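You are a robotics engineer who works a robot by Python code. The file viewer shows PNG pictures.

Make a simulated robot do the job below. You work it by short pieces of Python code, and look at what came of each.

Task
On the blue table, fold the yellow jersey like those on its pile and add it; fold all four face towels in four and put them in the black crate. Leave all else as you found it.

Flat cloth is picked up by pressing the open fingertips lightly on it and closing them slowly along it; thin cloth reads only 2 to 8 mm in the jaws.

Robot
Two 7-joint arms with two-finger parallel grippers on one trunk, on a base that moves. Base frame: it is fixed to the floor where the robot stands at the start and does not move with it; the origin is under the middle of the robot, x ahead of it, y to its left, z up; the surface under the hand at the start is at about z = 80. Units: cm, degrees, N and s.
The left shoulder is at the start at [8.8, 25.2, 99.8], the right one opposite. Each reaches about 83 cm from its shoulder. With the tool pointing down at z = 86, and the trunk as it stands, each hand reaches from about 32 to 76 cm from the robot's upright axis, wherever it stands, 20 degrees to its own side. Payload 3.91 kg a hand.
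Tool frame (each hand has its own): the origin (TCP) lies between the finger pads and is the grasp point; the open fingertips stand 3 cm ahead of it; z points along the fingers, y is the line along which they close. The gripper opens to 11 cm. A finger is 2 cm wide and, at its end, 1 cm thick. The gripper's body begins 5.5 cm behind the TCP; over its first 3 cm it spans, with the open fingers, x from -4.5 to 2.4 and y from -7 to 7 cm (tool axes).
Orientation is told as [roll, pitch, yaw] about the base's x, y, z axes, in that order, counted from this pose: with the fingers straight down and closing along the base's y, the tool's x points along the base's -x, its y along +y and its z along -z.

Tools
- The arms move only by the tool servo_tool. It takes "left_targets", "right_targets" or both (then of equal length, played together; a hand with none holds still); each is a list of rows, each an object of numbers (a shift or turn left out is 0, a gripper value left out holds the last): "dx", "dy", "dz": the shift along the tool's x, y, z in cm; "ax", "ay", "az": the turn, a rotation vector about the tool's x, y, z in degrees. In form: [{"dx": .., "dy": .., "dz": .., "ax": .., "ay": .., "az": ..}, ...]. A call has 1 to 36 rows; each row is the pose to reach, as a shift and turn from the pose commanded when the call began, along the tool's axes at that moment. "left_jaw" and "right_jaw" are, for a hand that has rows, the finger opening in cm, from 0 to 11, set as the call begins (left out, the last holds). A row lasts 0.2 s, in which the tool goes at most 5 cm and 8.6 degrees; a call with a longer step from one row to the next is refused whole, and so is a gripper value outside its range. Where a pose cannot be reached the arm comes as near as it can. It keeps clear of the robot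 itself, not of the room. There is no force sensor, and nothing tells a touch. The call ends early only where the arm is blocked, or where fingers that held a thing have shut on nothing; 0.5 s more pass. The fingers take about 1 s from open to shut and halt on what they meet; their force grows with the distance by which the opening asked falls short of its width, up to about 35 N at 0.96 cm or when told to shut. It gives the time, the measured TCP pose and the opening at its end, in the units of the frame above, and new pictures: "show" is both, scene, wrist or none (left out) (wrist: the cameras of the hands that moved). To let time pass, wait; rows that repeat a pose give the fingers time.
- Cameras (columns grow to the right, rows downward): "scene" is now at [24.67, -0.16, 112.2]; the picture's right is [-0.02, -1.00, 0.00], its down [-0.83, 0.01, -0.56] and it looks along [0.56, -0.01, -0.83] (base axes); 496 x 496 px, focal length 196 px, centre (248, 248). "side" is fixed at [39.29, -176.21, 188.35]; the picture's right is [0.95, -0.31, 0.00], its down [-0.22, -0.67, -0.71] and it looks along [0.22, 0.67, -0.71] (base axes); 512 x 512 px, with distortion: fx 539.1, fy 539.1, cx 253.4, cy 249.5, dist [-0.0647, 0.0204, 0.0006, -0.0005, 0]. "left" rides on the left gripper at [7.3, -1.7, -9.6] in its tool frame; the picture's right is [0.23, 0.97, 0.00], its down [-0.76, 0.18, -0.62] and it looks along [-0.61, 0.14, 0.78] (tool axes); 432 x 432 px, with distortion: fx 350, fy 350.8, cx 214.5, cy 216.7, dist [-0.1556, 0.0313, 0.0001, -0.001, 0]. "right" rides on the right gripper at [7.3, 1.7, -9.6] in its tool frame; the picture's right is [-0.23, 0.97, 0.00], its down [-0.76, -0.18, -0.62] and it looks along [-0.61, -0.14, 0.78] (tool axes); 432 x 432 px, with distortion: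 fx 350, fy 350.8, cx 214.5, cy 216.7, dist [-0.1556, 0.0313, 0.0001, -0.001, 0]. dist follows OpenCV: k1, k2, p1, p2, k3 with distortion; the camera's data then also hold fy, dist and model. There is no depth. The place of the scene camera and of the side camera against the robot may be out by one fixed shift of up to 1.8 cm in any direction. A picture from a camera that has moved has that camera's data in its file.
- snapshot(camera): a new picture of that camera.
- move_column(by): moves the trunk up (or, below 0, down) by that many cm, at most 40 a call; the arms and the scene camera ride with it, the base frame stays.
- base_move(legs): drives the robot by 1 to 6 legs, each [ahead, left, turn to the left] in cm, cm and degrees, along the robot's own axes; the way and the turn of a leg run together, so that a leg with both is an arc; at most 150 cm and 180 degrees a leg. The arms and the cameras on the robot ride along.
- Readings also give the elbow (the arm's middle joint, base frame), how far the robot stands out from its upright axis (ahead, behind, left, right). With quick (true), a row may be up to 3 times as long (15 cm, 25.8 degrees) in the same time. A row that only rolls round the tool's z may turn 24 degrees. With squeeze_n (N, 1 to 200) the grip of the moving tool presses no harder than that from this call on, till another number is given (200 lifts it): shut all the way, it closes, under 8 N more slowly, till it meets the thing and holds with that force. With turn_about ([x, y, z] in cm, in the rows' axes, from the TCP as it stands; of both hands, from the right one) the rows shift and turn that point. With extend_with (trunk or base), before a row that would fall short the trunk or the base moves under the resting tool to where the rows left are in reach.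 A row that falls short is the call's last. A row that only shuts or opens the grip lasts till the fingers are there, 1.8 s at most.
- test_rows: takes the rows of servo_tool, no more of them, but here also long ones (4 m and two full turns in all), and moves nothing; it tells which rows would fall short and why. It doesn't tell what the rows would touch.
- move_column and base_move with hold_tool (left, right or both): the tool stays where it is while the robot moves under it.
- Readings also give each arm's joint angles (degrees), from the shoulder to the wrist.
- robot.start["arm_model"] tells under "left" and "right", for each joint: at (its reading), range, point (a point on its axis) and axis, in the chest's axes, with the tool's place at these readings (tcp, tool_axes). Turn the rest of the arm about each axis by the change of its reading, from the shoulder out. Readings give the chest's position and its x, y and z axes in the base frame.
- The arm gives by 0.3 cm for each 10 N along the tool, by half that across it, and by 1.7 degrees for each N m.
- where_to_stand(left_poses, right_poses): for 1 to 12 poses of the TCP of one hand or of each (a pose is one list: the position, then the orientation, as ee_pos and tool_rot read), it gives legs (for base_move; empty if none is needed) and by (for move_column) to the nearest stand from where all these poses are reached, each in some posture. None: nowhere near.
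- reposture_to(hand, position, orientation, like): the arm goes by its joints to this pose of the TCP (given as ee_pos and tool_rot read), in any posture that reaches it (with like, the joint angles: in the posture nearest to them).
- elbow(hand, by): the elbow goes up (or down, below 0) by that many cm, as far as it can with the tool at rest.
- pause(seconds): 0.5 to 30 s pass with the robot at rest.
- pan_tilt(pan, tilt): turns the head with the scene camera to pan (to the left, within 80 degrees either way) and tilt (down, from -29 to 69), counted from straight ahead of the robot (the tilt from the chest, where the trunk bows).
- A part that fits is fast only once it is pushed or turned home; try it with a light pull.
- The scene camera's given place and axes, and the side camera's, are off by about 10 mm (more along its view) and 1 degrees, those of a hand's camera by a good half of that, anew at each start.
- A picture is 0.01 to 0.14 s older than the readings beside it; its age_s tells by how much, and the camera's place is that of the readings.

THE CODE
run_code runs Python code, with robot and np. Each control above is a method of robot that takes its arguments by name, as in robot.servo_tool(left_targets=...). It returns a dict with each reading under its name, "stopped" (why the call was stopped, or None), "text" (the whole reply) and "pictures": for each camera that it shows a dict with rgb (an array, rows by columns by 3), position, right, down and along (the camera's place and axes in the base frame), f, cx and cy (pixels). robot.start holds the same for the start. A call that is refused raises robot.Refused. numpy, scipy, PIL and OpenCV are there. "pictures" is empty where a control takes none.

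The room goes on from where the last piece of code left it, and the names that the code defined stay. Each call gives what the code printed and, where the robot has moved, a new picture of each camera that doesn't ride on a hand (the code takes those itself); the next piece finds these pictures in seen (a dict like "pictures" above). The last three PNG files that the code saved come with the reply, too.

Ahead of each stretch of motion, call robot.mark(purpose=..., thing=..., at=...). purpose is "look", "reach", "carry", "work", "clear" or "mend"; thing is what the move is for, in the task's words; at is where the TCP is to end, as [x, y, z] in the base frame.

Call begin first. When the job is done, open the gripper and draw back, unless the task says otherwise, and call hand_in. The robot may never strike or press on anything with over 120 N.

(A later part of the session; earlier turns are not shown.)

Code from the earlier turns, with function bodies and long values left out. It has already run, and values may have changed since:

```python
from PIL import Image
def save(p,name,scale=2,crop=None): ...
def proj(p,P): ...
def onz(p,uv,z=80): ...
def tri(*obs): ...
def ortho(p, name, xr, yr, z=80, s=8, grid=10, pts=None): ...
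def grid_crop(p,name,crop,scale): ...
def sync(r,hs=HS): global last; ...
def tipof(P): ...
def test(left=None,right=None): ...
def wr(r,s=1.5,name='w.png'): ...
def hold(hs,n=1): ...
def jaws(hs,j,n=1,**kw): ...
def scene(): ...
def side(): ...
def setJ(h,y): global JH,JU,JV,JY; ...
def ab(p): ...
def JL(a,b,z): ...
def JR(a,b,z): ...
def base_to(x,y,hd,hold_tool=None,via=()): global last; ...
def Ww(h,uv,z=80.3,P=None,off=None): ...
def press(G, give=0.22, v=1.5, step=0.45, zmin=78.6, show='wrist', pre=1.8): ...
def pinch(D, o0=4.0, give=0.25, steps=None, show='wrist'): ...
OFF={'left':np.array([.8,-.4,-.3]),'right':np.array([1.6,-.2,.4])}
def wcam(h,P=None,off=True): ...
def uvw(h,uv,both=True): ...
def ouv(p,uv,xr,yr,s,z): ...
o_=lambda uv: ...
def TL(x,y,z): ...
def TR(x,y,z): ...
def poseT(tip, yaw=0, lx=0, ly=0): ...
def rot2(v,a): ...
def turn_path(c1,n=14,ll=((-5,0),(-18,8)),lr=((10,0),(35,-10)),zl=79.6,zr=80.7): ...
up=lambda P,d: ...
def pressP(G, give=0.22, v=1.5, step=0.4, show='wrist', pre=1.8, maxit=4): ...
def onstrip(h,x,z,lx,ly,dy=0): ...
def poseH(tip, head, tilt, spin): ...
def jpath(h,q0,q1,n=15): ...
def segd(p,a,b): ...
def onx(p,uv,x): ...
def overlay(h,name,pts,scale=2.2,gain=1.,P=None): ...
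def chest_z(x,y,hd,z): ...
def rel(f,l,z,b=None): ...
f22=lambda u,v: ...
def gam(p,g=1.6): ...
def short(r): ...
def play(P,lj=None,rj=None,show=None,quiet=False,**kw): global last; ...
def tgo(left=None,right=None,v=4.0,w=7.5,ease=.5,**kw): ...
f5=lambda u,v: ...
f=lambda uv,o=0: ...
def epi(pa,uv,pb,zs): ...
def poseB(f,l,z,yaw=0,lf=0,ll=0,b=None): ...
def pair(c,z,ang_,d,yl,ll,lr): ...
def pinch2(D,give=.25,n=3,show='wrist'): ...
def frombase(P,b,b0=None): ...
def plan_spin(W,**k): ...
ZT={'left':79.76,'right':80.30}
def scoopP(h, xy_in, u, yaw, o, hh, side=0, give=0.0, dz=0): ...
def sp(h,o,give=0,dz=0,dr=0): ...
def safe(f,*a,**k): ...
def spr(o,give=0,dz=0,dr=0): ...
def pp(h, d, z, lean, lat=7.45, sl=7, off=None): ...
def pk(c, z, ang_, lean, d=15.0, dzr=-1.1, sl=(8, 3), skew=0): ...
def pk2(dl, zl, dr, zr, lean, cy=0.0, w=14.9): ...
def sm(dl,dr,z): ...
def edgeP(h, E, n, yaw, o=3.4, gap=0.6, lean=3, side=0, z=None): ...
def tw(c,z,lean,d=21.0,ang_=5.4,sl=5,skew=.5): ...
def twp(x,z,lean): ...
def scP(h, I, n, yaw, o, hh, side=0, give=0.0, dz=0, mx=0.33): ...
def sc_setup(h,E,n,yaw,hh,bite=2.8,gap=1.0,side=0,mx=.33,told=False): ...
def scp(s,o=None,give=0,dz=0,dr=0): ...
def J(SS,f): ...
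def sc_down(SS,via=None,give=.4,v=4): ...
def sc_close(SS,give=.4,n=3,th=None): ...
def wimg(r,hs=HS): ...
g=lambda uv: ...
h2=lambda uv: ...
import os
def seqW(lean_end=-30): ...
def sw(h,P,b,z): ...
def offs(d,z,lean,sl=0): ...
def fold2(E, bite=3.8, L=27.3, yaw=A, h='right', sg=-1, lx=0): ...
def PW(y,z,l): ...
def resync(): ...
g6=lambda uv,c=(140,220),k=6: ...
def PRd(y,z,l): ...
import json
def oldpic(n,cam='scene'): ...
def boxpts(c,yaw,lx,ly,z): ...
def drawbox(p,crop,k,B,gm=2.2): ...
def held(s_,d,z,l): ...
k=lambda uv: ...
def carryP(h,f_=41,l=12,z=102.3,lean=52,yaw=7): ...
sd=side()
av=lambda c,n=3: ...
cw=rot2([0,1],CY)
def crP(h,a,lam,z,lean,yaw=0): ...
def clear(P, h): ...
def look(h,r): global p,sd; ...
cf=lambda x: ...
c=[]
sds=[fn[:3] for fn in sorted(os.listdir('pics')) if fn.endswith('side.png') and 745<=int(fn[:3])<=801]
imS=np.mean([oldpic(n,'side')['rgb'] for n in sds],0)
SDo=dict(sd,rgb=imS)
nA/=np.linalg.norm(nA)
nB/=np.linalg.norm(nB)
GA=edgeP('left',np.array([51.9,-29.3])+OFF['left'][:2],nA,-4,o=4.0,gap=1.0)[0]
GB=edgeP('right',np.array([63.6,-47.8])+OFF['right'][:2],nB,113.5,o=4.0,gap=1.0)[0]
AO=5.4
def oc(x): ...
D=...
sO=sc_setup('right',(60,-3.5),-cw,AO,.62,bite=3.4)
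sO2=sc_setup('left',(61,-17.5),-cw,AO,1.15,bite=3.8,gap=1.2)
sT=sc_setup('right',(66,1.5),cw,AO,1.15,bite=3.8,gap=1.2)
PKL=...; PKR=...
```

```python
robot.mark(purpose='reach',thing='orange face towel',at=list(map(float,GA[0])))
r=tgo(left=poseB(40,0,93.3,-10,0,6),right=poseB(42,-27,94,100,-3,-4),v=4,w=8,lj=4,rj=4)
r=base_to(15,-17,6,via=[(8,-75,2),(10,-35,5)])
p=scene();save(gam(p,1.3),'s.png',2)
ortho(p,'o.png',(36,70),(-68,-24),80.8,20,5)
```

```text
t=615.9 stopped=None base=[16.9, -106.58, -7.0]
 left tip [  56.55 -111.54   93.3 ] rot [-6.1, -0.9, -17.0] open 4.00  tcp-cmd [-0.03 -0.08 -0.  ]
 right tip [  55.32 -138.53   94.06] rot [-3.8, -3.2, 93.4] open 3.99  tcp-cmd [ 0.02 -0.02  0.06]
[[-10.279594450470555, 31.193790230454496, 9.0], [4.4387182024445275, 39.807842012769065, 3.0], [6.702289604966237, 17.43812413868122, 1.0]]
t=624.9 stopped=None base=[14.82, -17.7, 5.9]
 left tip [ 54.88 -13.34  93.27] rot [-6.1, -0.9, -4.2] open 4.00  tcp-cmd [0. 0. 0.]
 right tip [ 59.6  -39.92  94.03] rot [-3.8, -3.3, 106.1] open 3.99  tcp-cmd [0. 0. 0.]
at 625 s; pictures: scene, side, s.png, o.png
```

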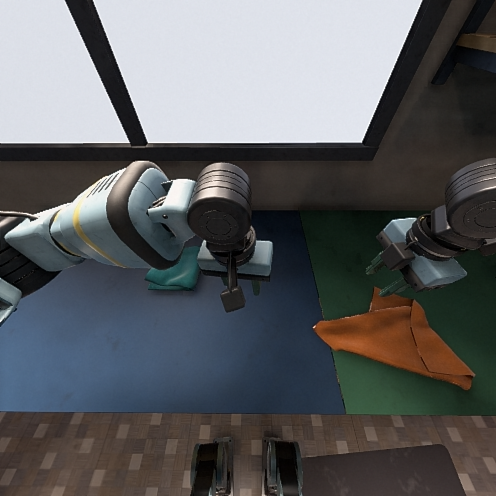

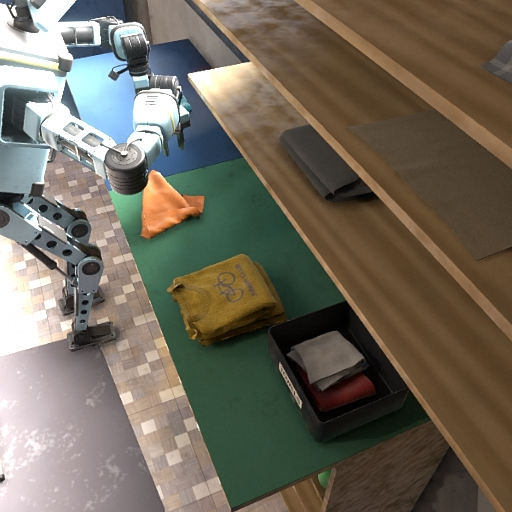

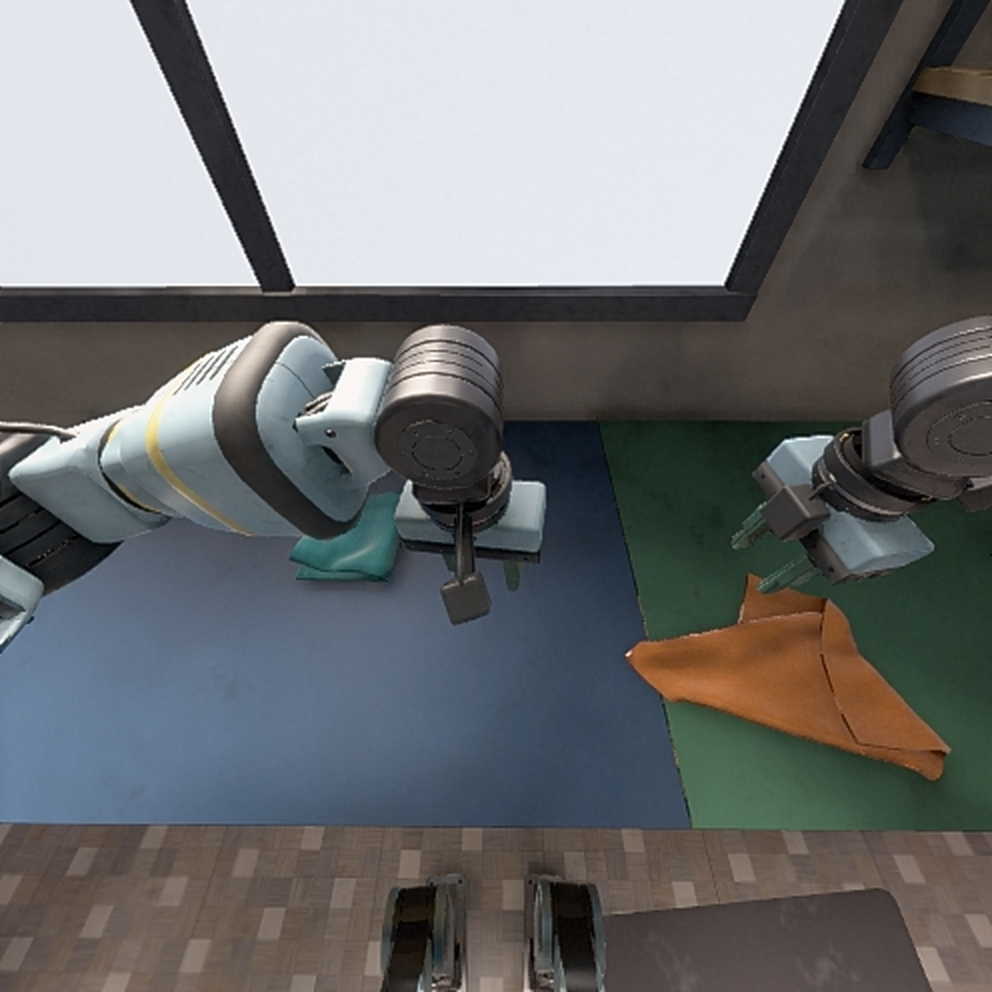

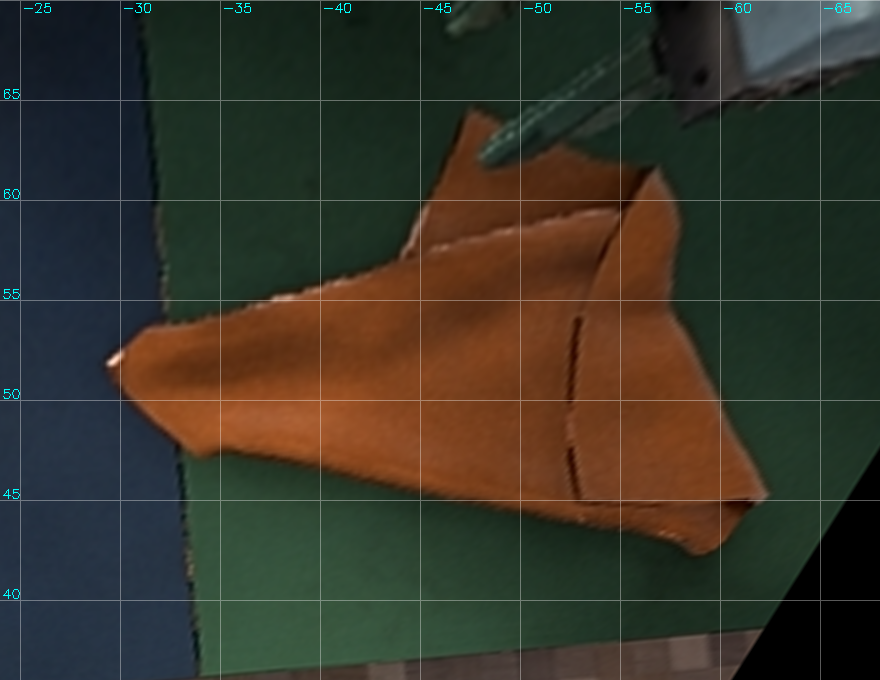

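```python
r=tgo(left=[up(GA,7.5),up(GA,3.2)],right=[up(GB,7.5),up(GB,3.0)],v=3.5,show='wrist');sync(r)
ims=[]
for h,Gx,n_ in (('left',GA,nA),('right',GB,nB)):
    q=wcam(h,r['pictures'],off=False);c=tipof(Gx)[:2]
    ortho(dict(q,rgb=gam(q,1.3)),'a.png',(int(c[0])-7,int(c[0])+7),(int(c[1])-7,int(c[1])+7),ZT[h]+.4,45,1,pts=[c+2*n_,c-2*n_]);ims.append(np.array(Image.open('a.png')))
save(np.hstack(ims),'o.png',1);wr(r)
```

```text
t=627.6 stopped=None base=[14.83, -17.68, 5.8]
 left tip [ 52.59 -30.73  83.09] rot [-3.2, 0.0, -4.1] open 4.00  tcp-cmd [-0.04 -0.02 -0.04]
 right tip [ 64.29 -48.53  83.52] rot [3.0, 0.2, 113.5] open 3.99  tcp-cmd [ 0.   -0.12 -0.03]
at 628 s; pictures: scene, side, a.png, o.png, w.png
```

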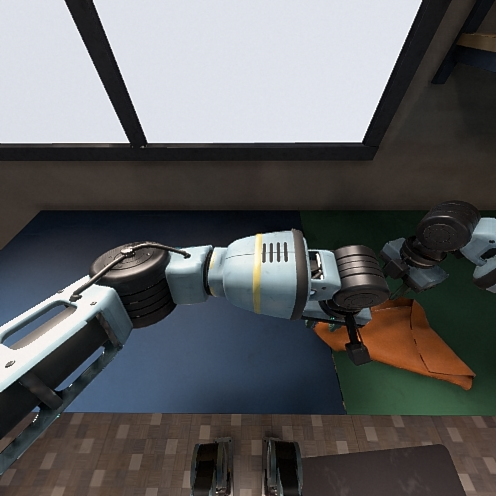

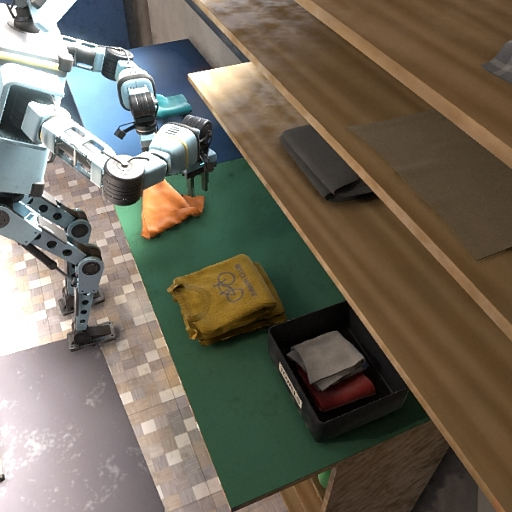

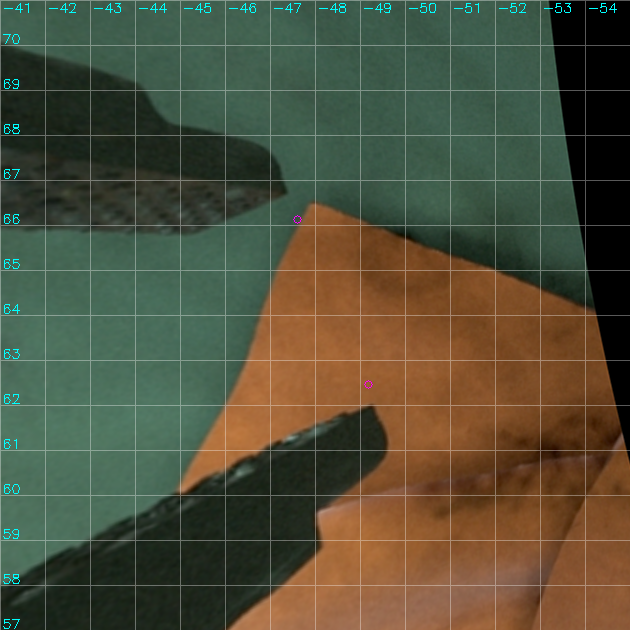

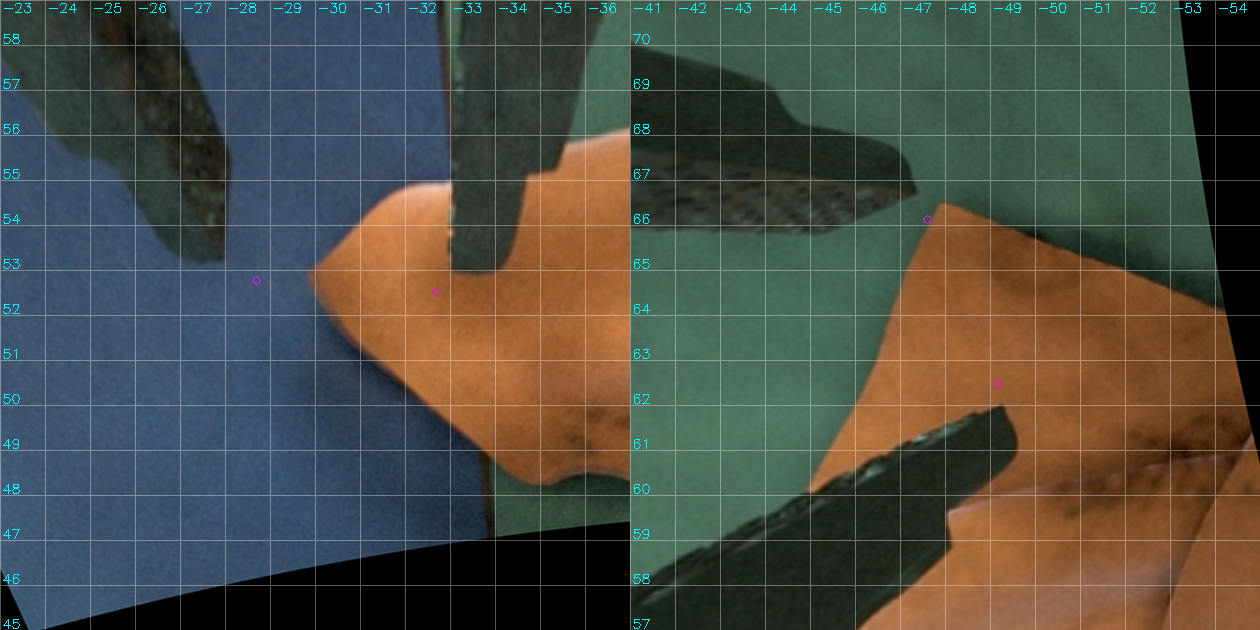

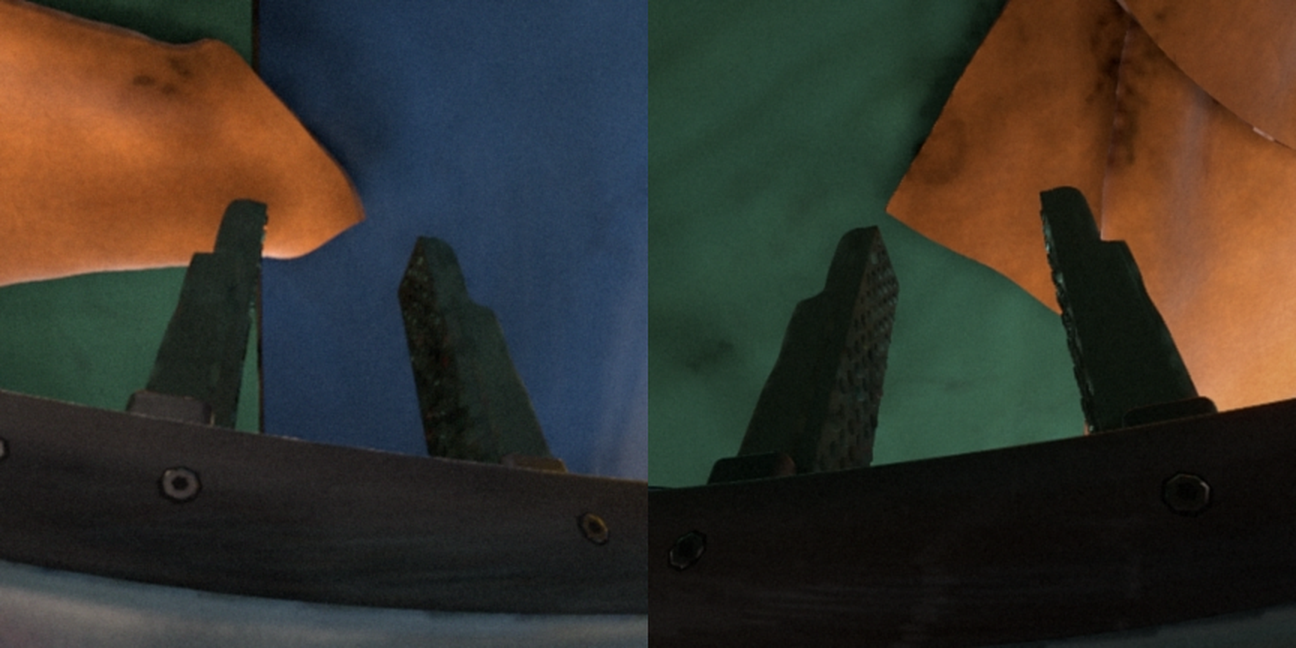

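```python
GA=edgeP('left',[52.55,-29.85],nA,-4,o=4.0,gap=.55,lean=3.5)[0]
GB=edgeP('right',[66.45,-47.8],nB,113.5,o=4.0,gap=.4,lean=2.5)[0]
r=pressP({'left':GA,'right':GB},pre=1.2,give=.3);a=wimg(r)
r=pinch2({'left':1.5*nA,'right':1.5*nB},give=.3);b_=wimg(r)
save(gam(np.vstack([a,b_]),1.4),'w.png',1.4)
```

```text
t=628.6 stopped=None base=[14.83, -17.68, 5.9]
 left tip [ 52.48 -31.33  80.05] rot [-3.6, -0.2, -4.1] open 3.98  tcp-cmd [ 0.02 -0.03  0.42]
 right tip [ 64.95 -48.43  80.47] rot [2.4, -0.1, 113.5] open 3.99  tcp-cmd [-0.03  0.01  0.22]
t=631.0 stopped=None base=[14.83, -17.68, 5.9]
 left tip [ 52.36 -32.72  80.13] rot [-3.3, -0.3, -3.8] open 0.40  tcp-cmd [0.   0.06 0.38]
 right tip [ 63.61 -48.98  80.49] rot [2.5, 0.0, 113.6] open 0.53  tcp-cmd [0.   0.05 0.32]
at 631 s; pictures: scene, side, w.png
```

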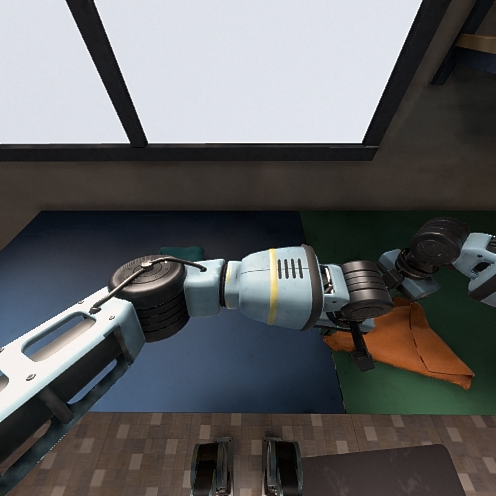

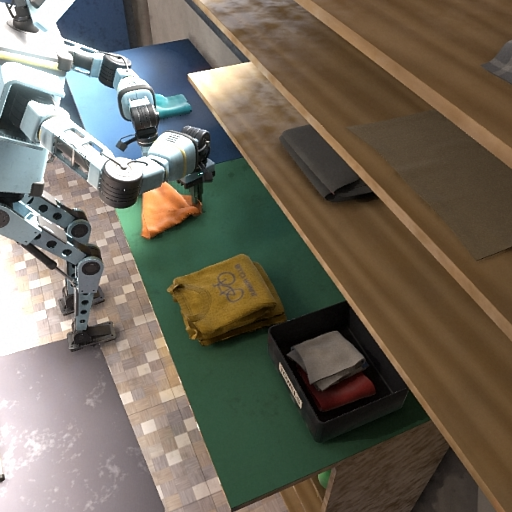

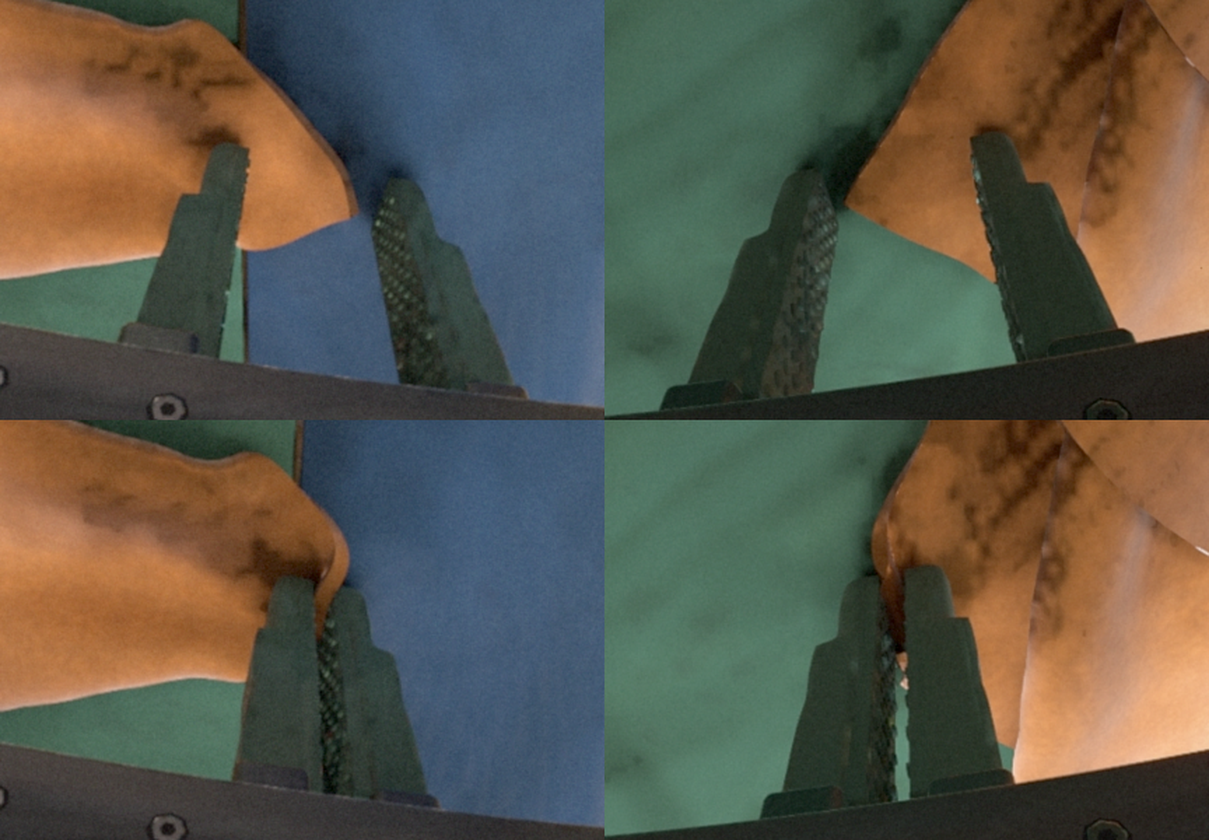

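```python
K=tw(oc(65),108.8,-20,d=22.3,sl=8)
WL=[poseT((52.5,-30,85),-14,-2,3),poseT((53.5,-22,91),-42,-6,5),poseT((57.5,-12,100),-70,-14,7),K[0]]
WR=[poseT((62.5,-47.5,85.5),111,-2,0),poseT((60,-42,91.5),105,-8,-2),poseT((61,-33.3,100.7),99,-14,-6),K[1]]
robot.mark(purpose='carry',thing='orange face towel',at=list(map(float,(K[0][0]+K[1][0])/2)))
r=tgo(left=WL,right=WR,v=3,w=7,show='wrist');wr(r)
p=scene();save(gam(p,1.3),'s.png',4,crop=(130,130,370,370))
sd=side();save(sd,'sd.png',5,crop=(100,40,260,220))
```

```text
t=634.5 stopped=None base=[14.83, -17.68, 5.8]
 left tip [ 64.76  -6.2  108.67] rot [20.5, -7.2, -87.4] open 0.34  tcp-cmd [-0.01 -0.09  0.17]
 right tip [ 67.73 -28.23 109.29] rot [-20.0, -7.9, 98.3] open 0.46  tcp-cmd [ 0.09 -0.12  0.09]
at 636 s; pictures: scene, side, w.png, s.png, sd.png
```

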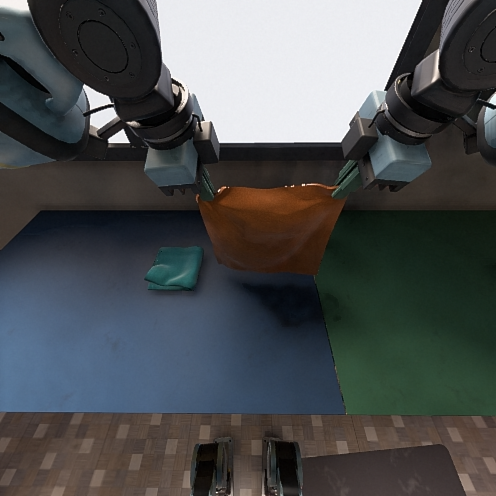

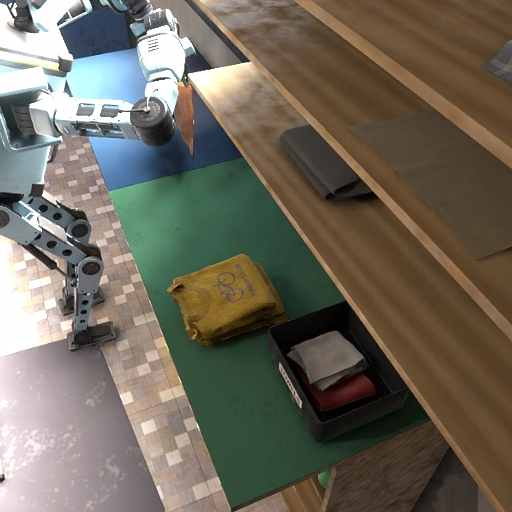

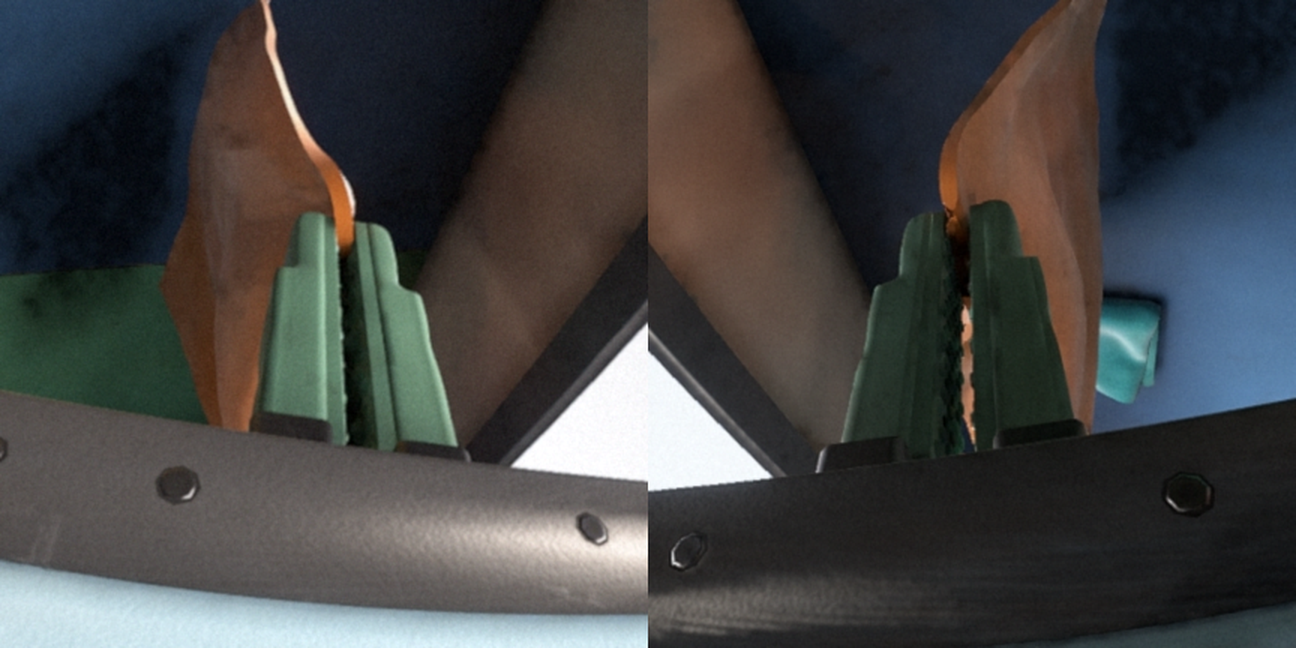

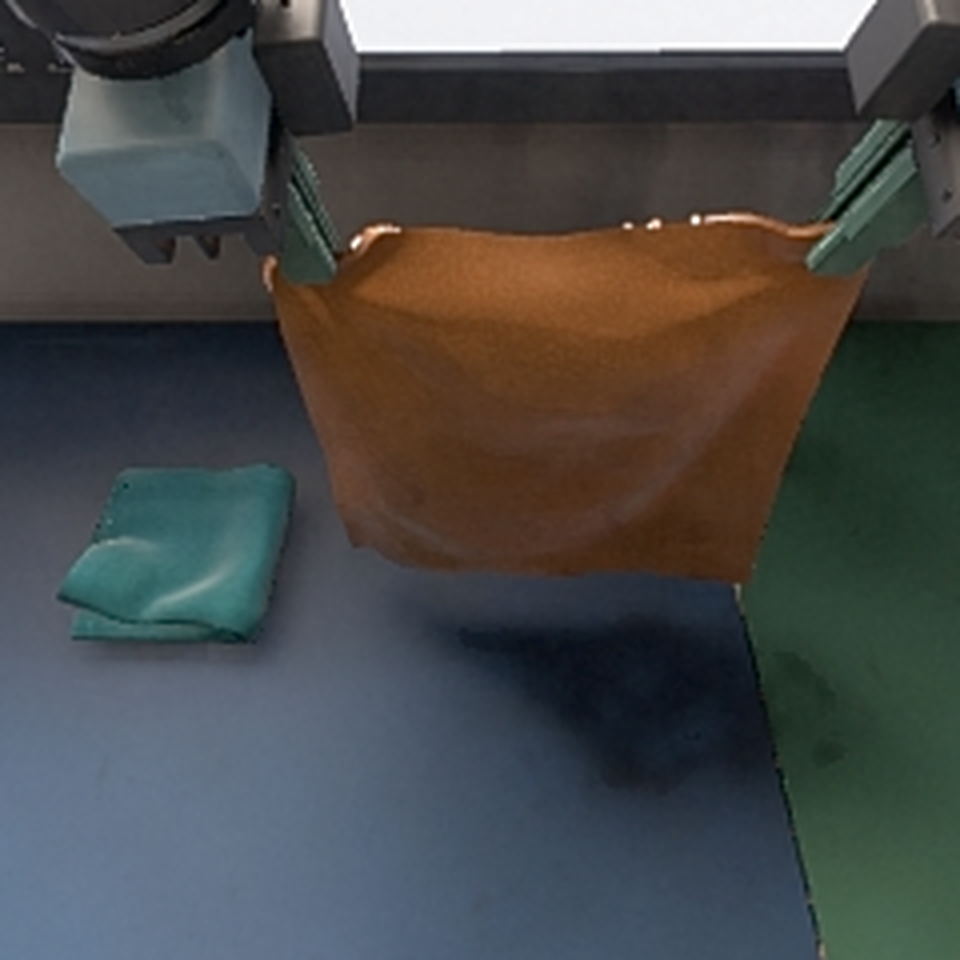

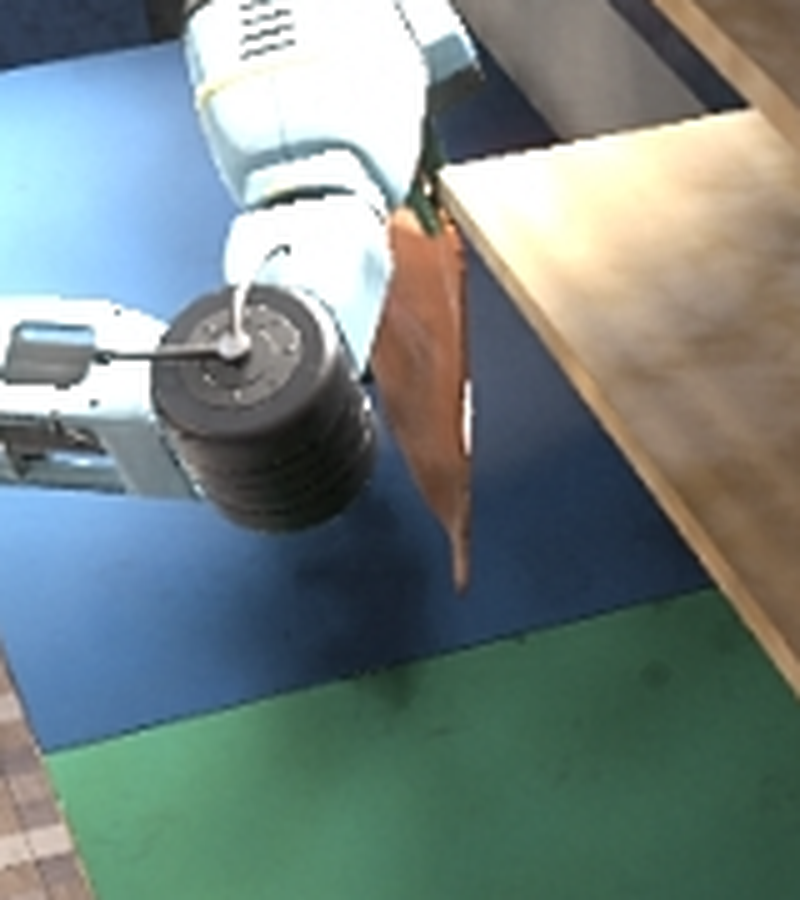

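```python
K=[tw(oc(x),z,l,d=22.3,sl=s_) for x,z,l,s_ in ((65.2,105.3,-19,8),(61,100,-16,7),(52,93.3,-9,6),(46,89,0,5))]
robot.mark(purpose='work',thing='orange face towel',at=list(map(float,(K[-1][0][0]+K[-1][1][0])/2)))
r=tgo(left=[k[0] for k in K],right=[k[1] for k in K],v=3,show='wrist');wr(r)
p=scene();save(gam(p,1.3),'s.png',4,crop=(150,190,390,430))
ortho(dict(p,rgb=gam(p,1.2)),'o.png',(42,76),(-38,4),80.2,22,2)
```

```text
t=639.5 stopped=None base=[14.83, -17.69, 5.8]
 left tip [45.68 -7.98 88.83] rot [0.0, -4.7, -84.4] open 0.34  tcp-cmd [-0.07 -0.08  0.13]
 right tip [ 48.65 -29.88  89.44] rot [0.1, -5.0, 95.4] open 0.46  tcp-cmd [0.01 0.04 0.04]
at 640 s; pictures: scene, side, w.png, s.png, o.png
```

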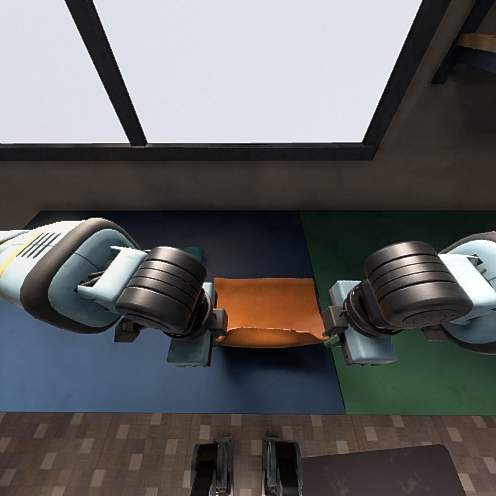

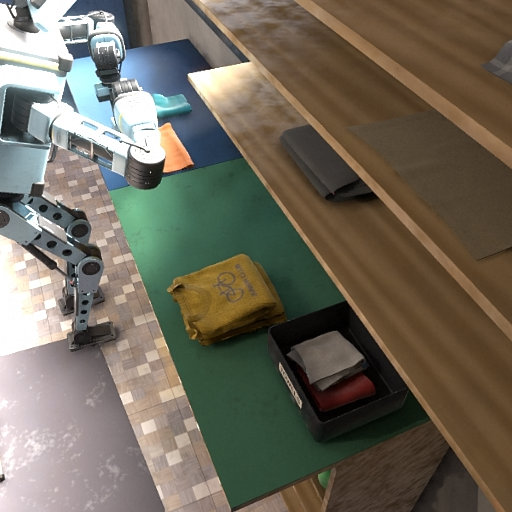

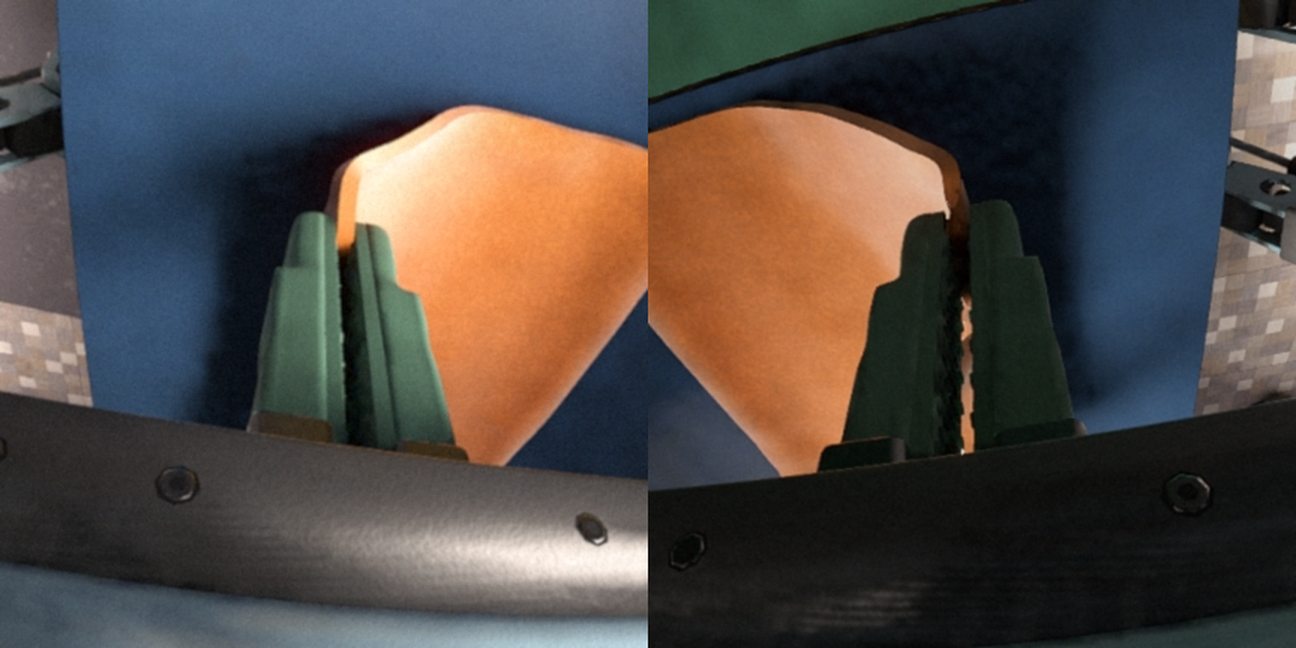

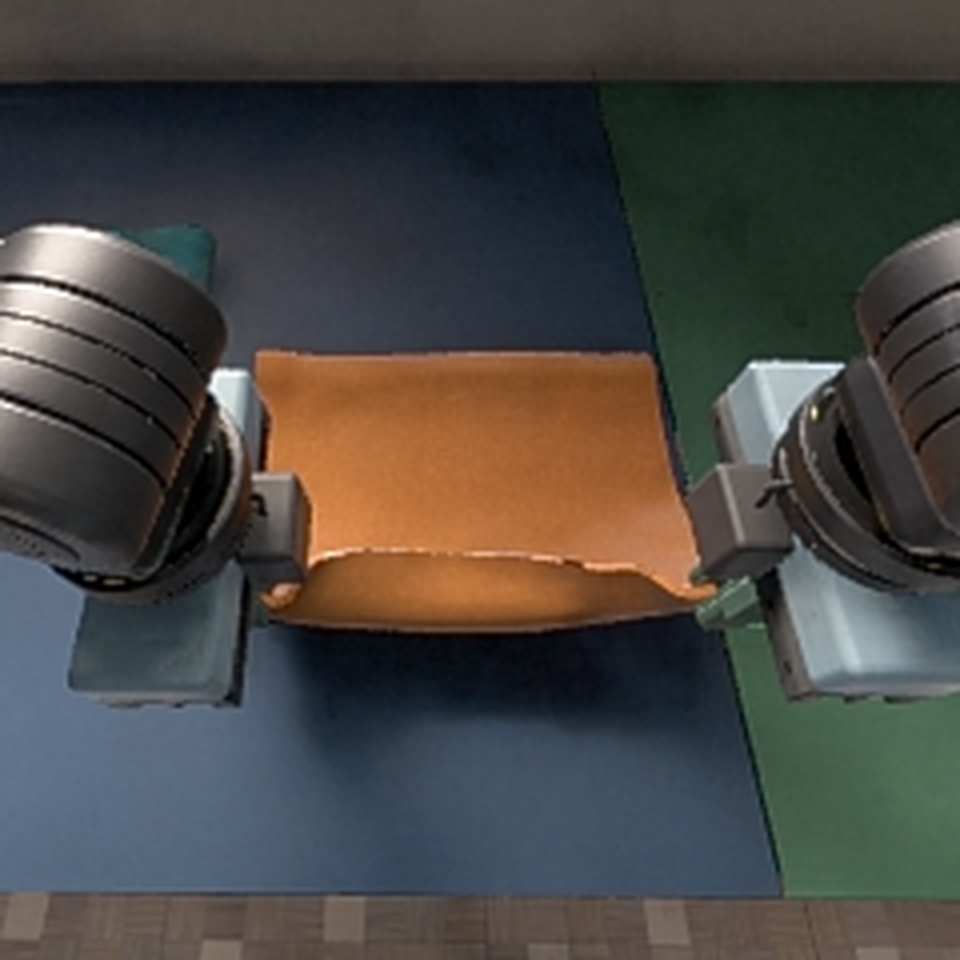

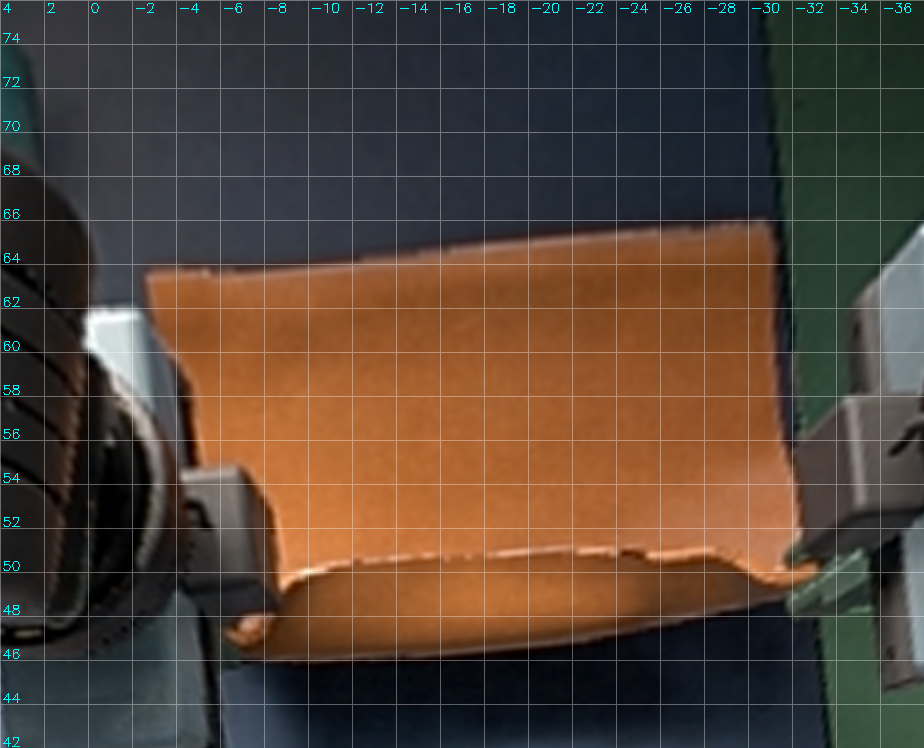

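```python
im=av('side',4);grid_crop(dict(rgb=gam(im,.8)),'c.png',(145,110,205,180),12)
im=av('scene',4);grid_crop(dict(rgb=gam(im,1.2)),'a.png',(205,265,325,310),11)
```

```text
at 640 s; pictures: c.png, a.png
```

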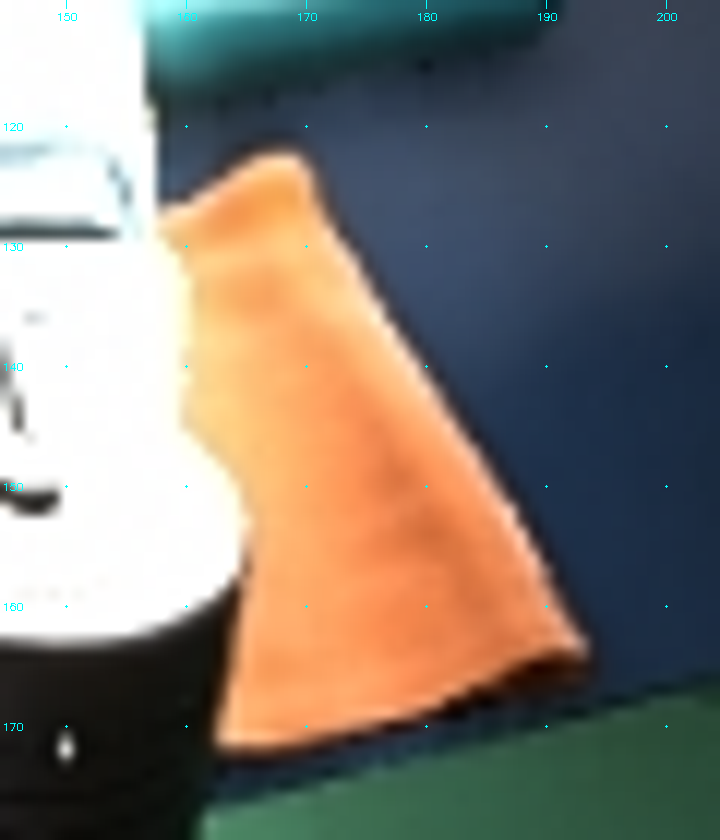

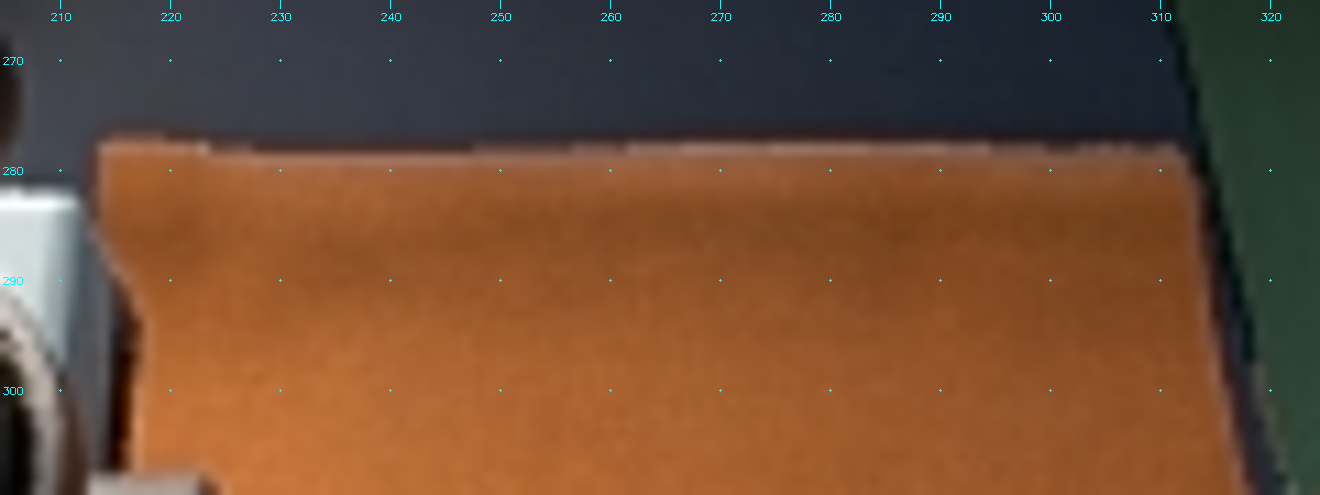

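```python
K=[tw(oc(x),z,l,d=22.3,sl=s_) for x,z,l,s_ in ((43,90.5,9,4),(40,91.5,18,3))]
robot.mark(purpose='mend',thing='orange face towel',at=list(map(float,(K[-1][0][0]+K[-1][1][0])/2)))
r=tgo(left=[k[0] for k in K],right=[k[1] for k in K],v=2,w=5,show='wrist');wr(r)
p=scene();save(gam(p,1.3),'s.png',4,crop=(150,190,390,430))
im=av('side',3);grid_crop(dict(rgb=gam(im,.8)),'c.png',(130,110,205,185),10)
```

```text
t=641.7 stopped=None base=[14.83, -17.69, 5.8]
 left tip [39.77 -8.51 91.34] rot [-17.7, -2.5, -83.5] open 0.34  tcp-cmd [ 0.   -0.03  0.15]
 right tip [ 42.62 -30.49  91.95] rot [18.2, -3.2, 94.5] open 0.46  tcp-cmd [-0.02 -0.02  0.05]
at 642 s; pictures: scene, side, w.png, s.png, c.png
```

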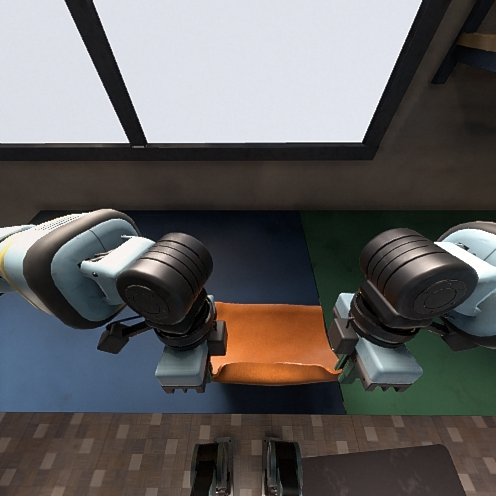

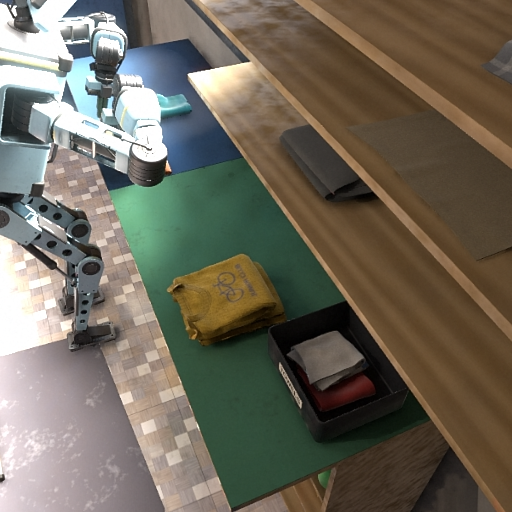

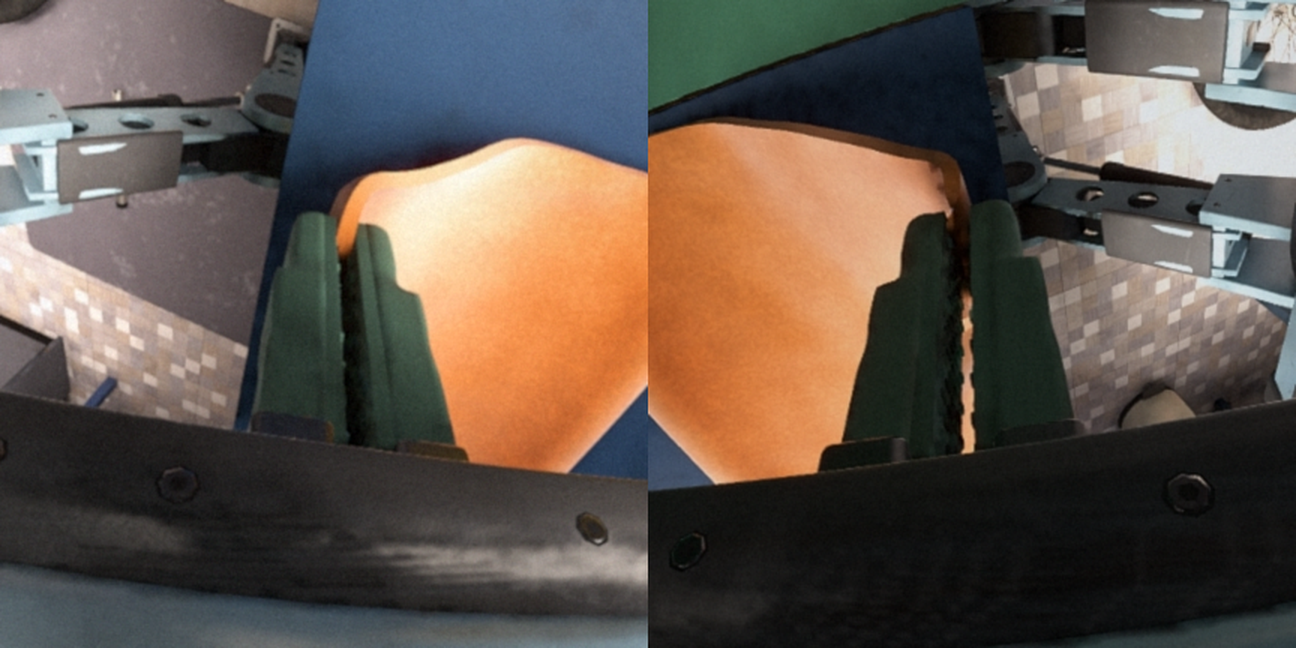

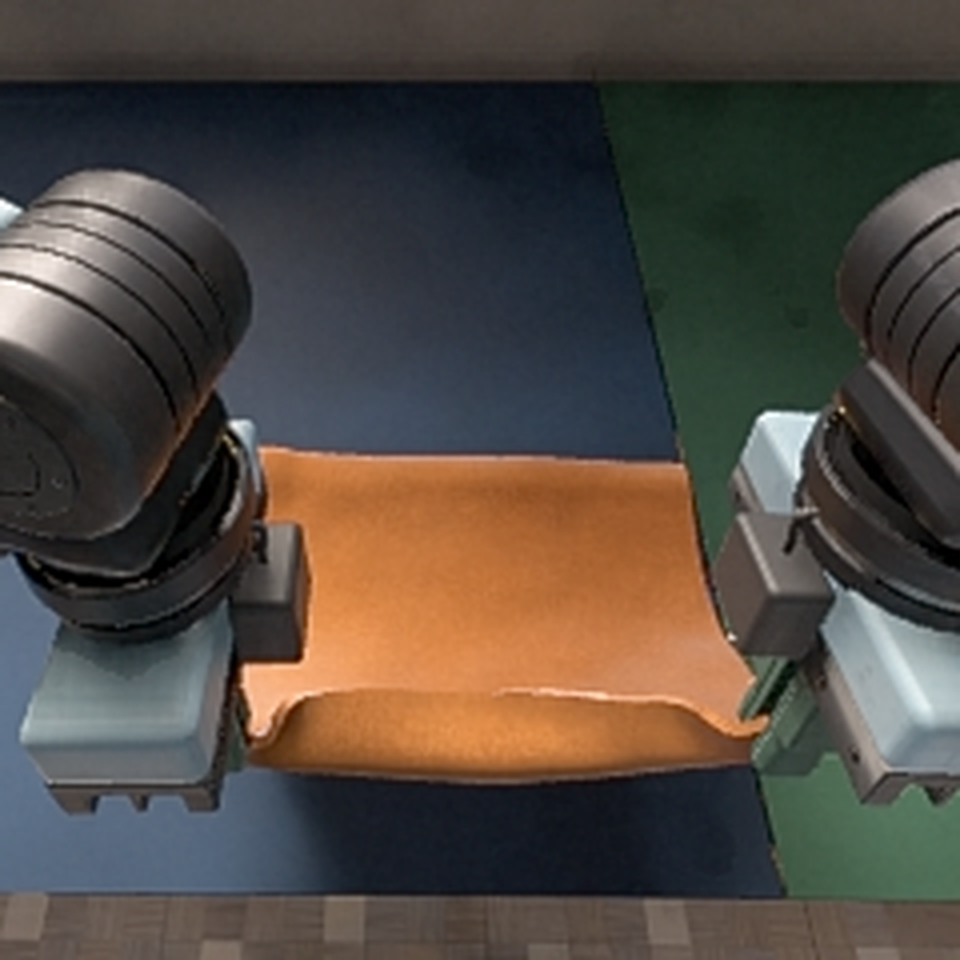

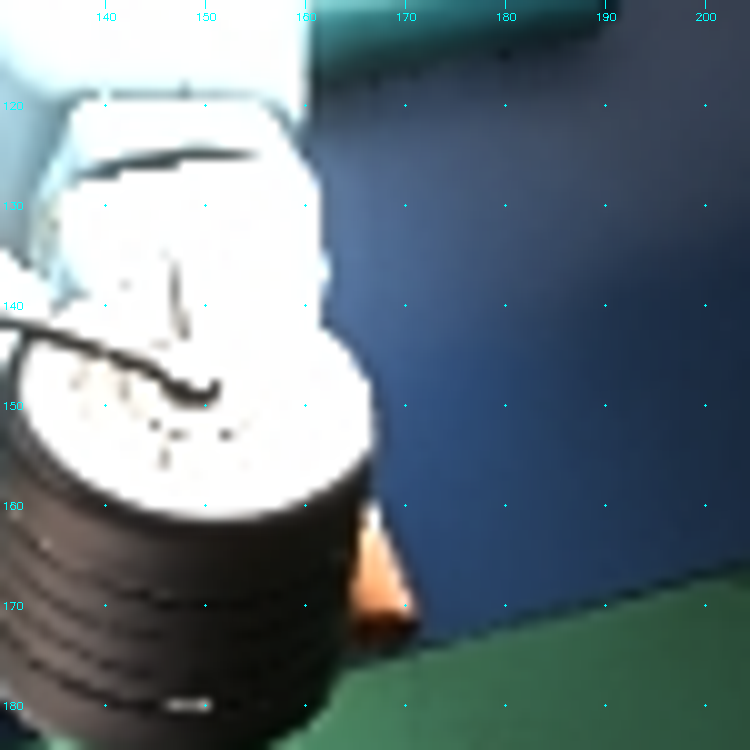

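```python
x,e=tri((p,((748+.5)/4-.5+130,(583+.5)/4-.5+130)),(sd,((462+.5)/5-.5+100,(597+.5)/5-.5+40)));print('right hem corner',x.round(1),e)
for nm,uv in (('left corner',(350,545)),('mid',(550,573)),('left-mid',(420,569))):
    print(nm,[onz(p,((uv[0]+.5)/4-.5+130,(uv[1]+.5)/4-.5+130),z)[:2].round(1).tolist() for z in (81.5,82.5,83.5)])
K=[tw(oc(x),z,l,d=22.3,sl=s_) for x,z,l,s_ in ((48,100,4,6),(59,108.5,-14,8),(69.5,109.5,-25,8))]
robot.mark(purpose='mend',thing='orange face towel',at=list(map(float,(K[-1][0][0]+K[-1][1][0])/2)))
r=tgo(left=[k[0] for k in K],right=[k[1] for k in K],v=3,w=6,show='wrist');wr(r);print(r['right_elbow'])
import time;time.sleep(1)
p=scene();save(gam(p,1.3),'s.png',4,crop=(130,130,370,370))
sd=side();save(sd,'sd.png',5,crop=(100,40,260,220))
```

```text
right hem corner [ 64.8 -31.2  83.6] [0.0038206670277571774, 0.003820667027734043]
left corner [[66.7, -3.2], [66.1, -3.5], [65.4, -3.7]]
mid [[65.6, -17.9], [65.0, -17.9], [64.4, -17.8]]
left-mid [[65.1, -8.6], [64.5, -8.8], [63.9, -8.9]]
t=644.9 stopped=None base=[14.83, -17.69, 5.8]
 left tip [ 69.23  -5.73 109.31] rot [25.2, -6.8, -88.0] open 0.34  tcp-cmd [-0.02 -0.05  0.12]
 right tip [ 72.18 -27.7  109.91] rot [-25.1, -7.6, 98.8] open 0.46  tcp-cmd [ 0.04 -0.01  0.01]
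[52.8, -58.0, 117.38]
at 648 s; pictures: scene, side, w.png, s.png, sd.png
```

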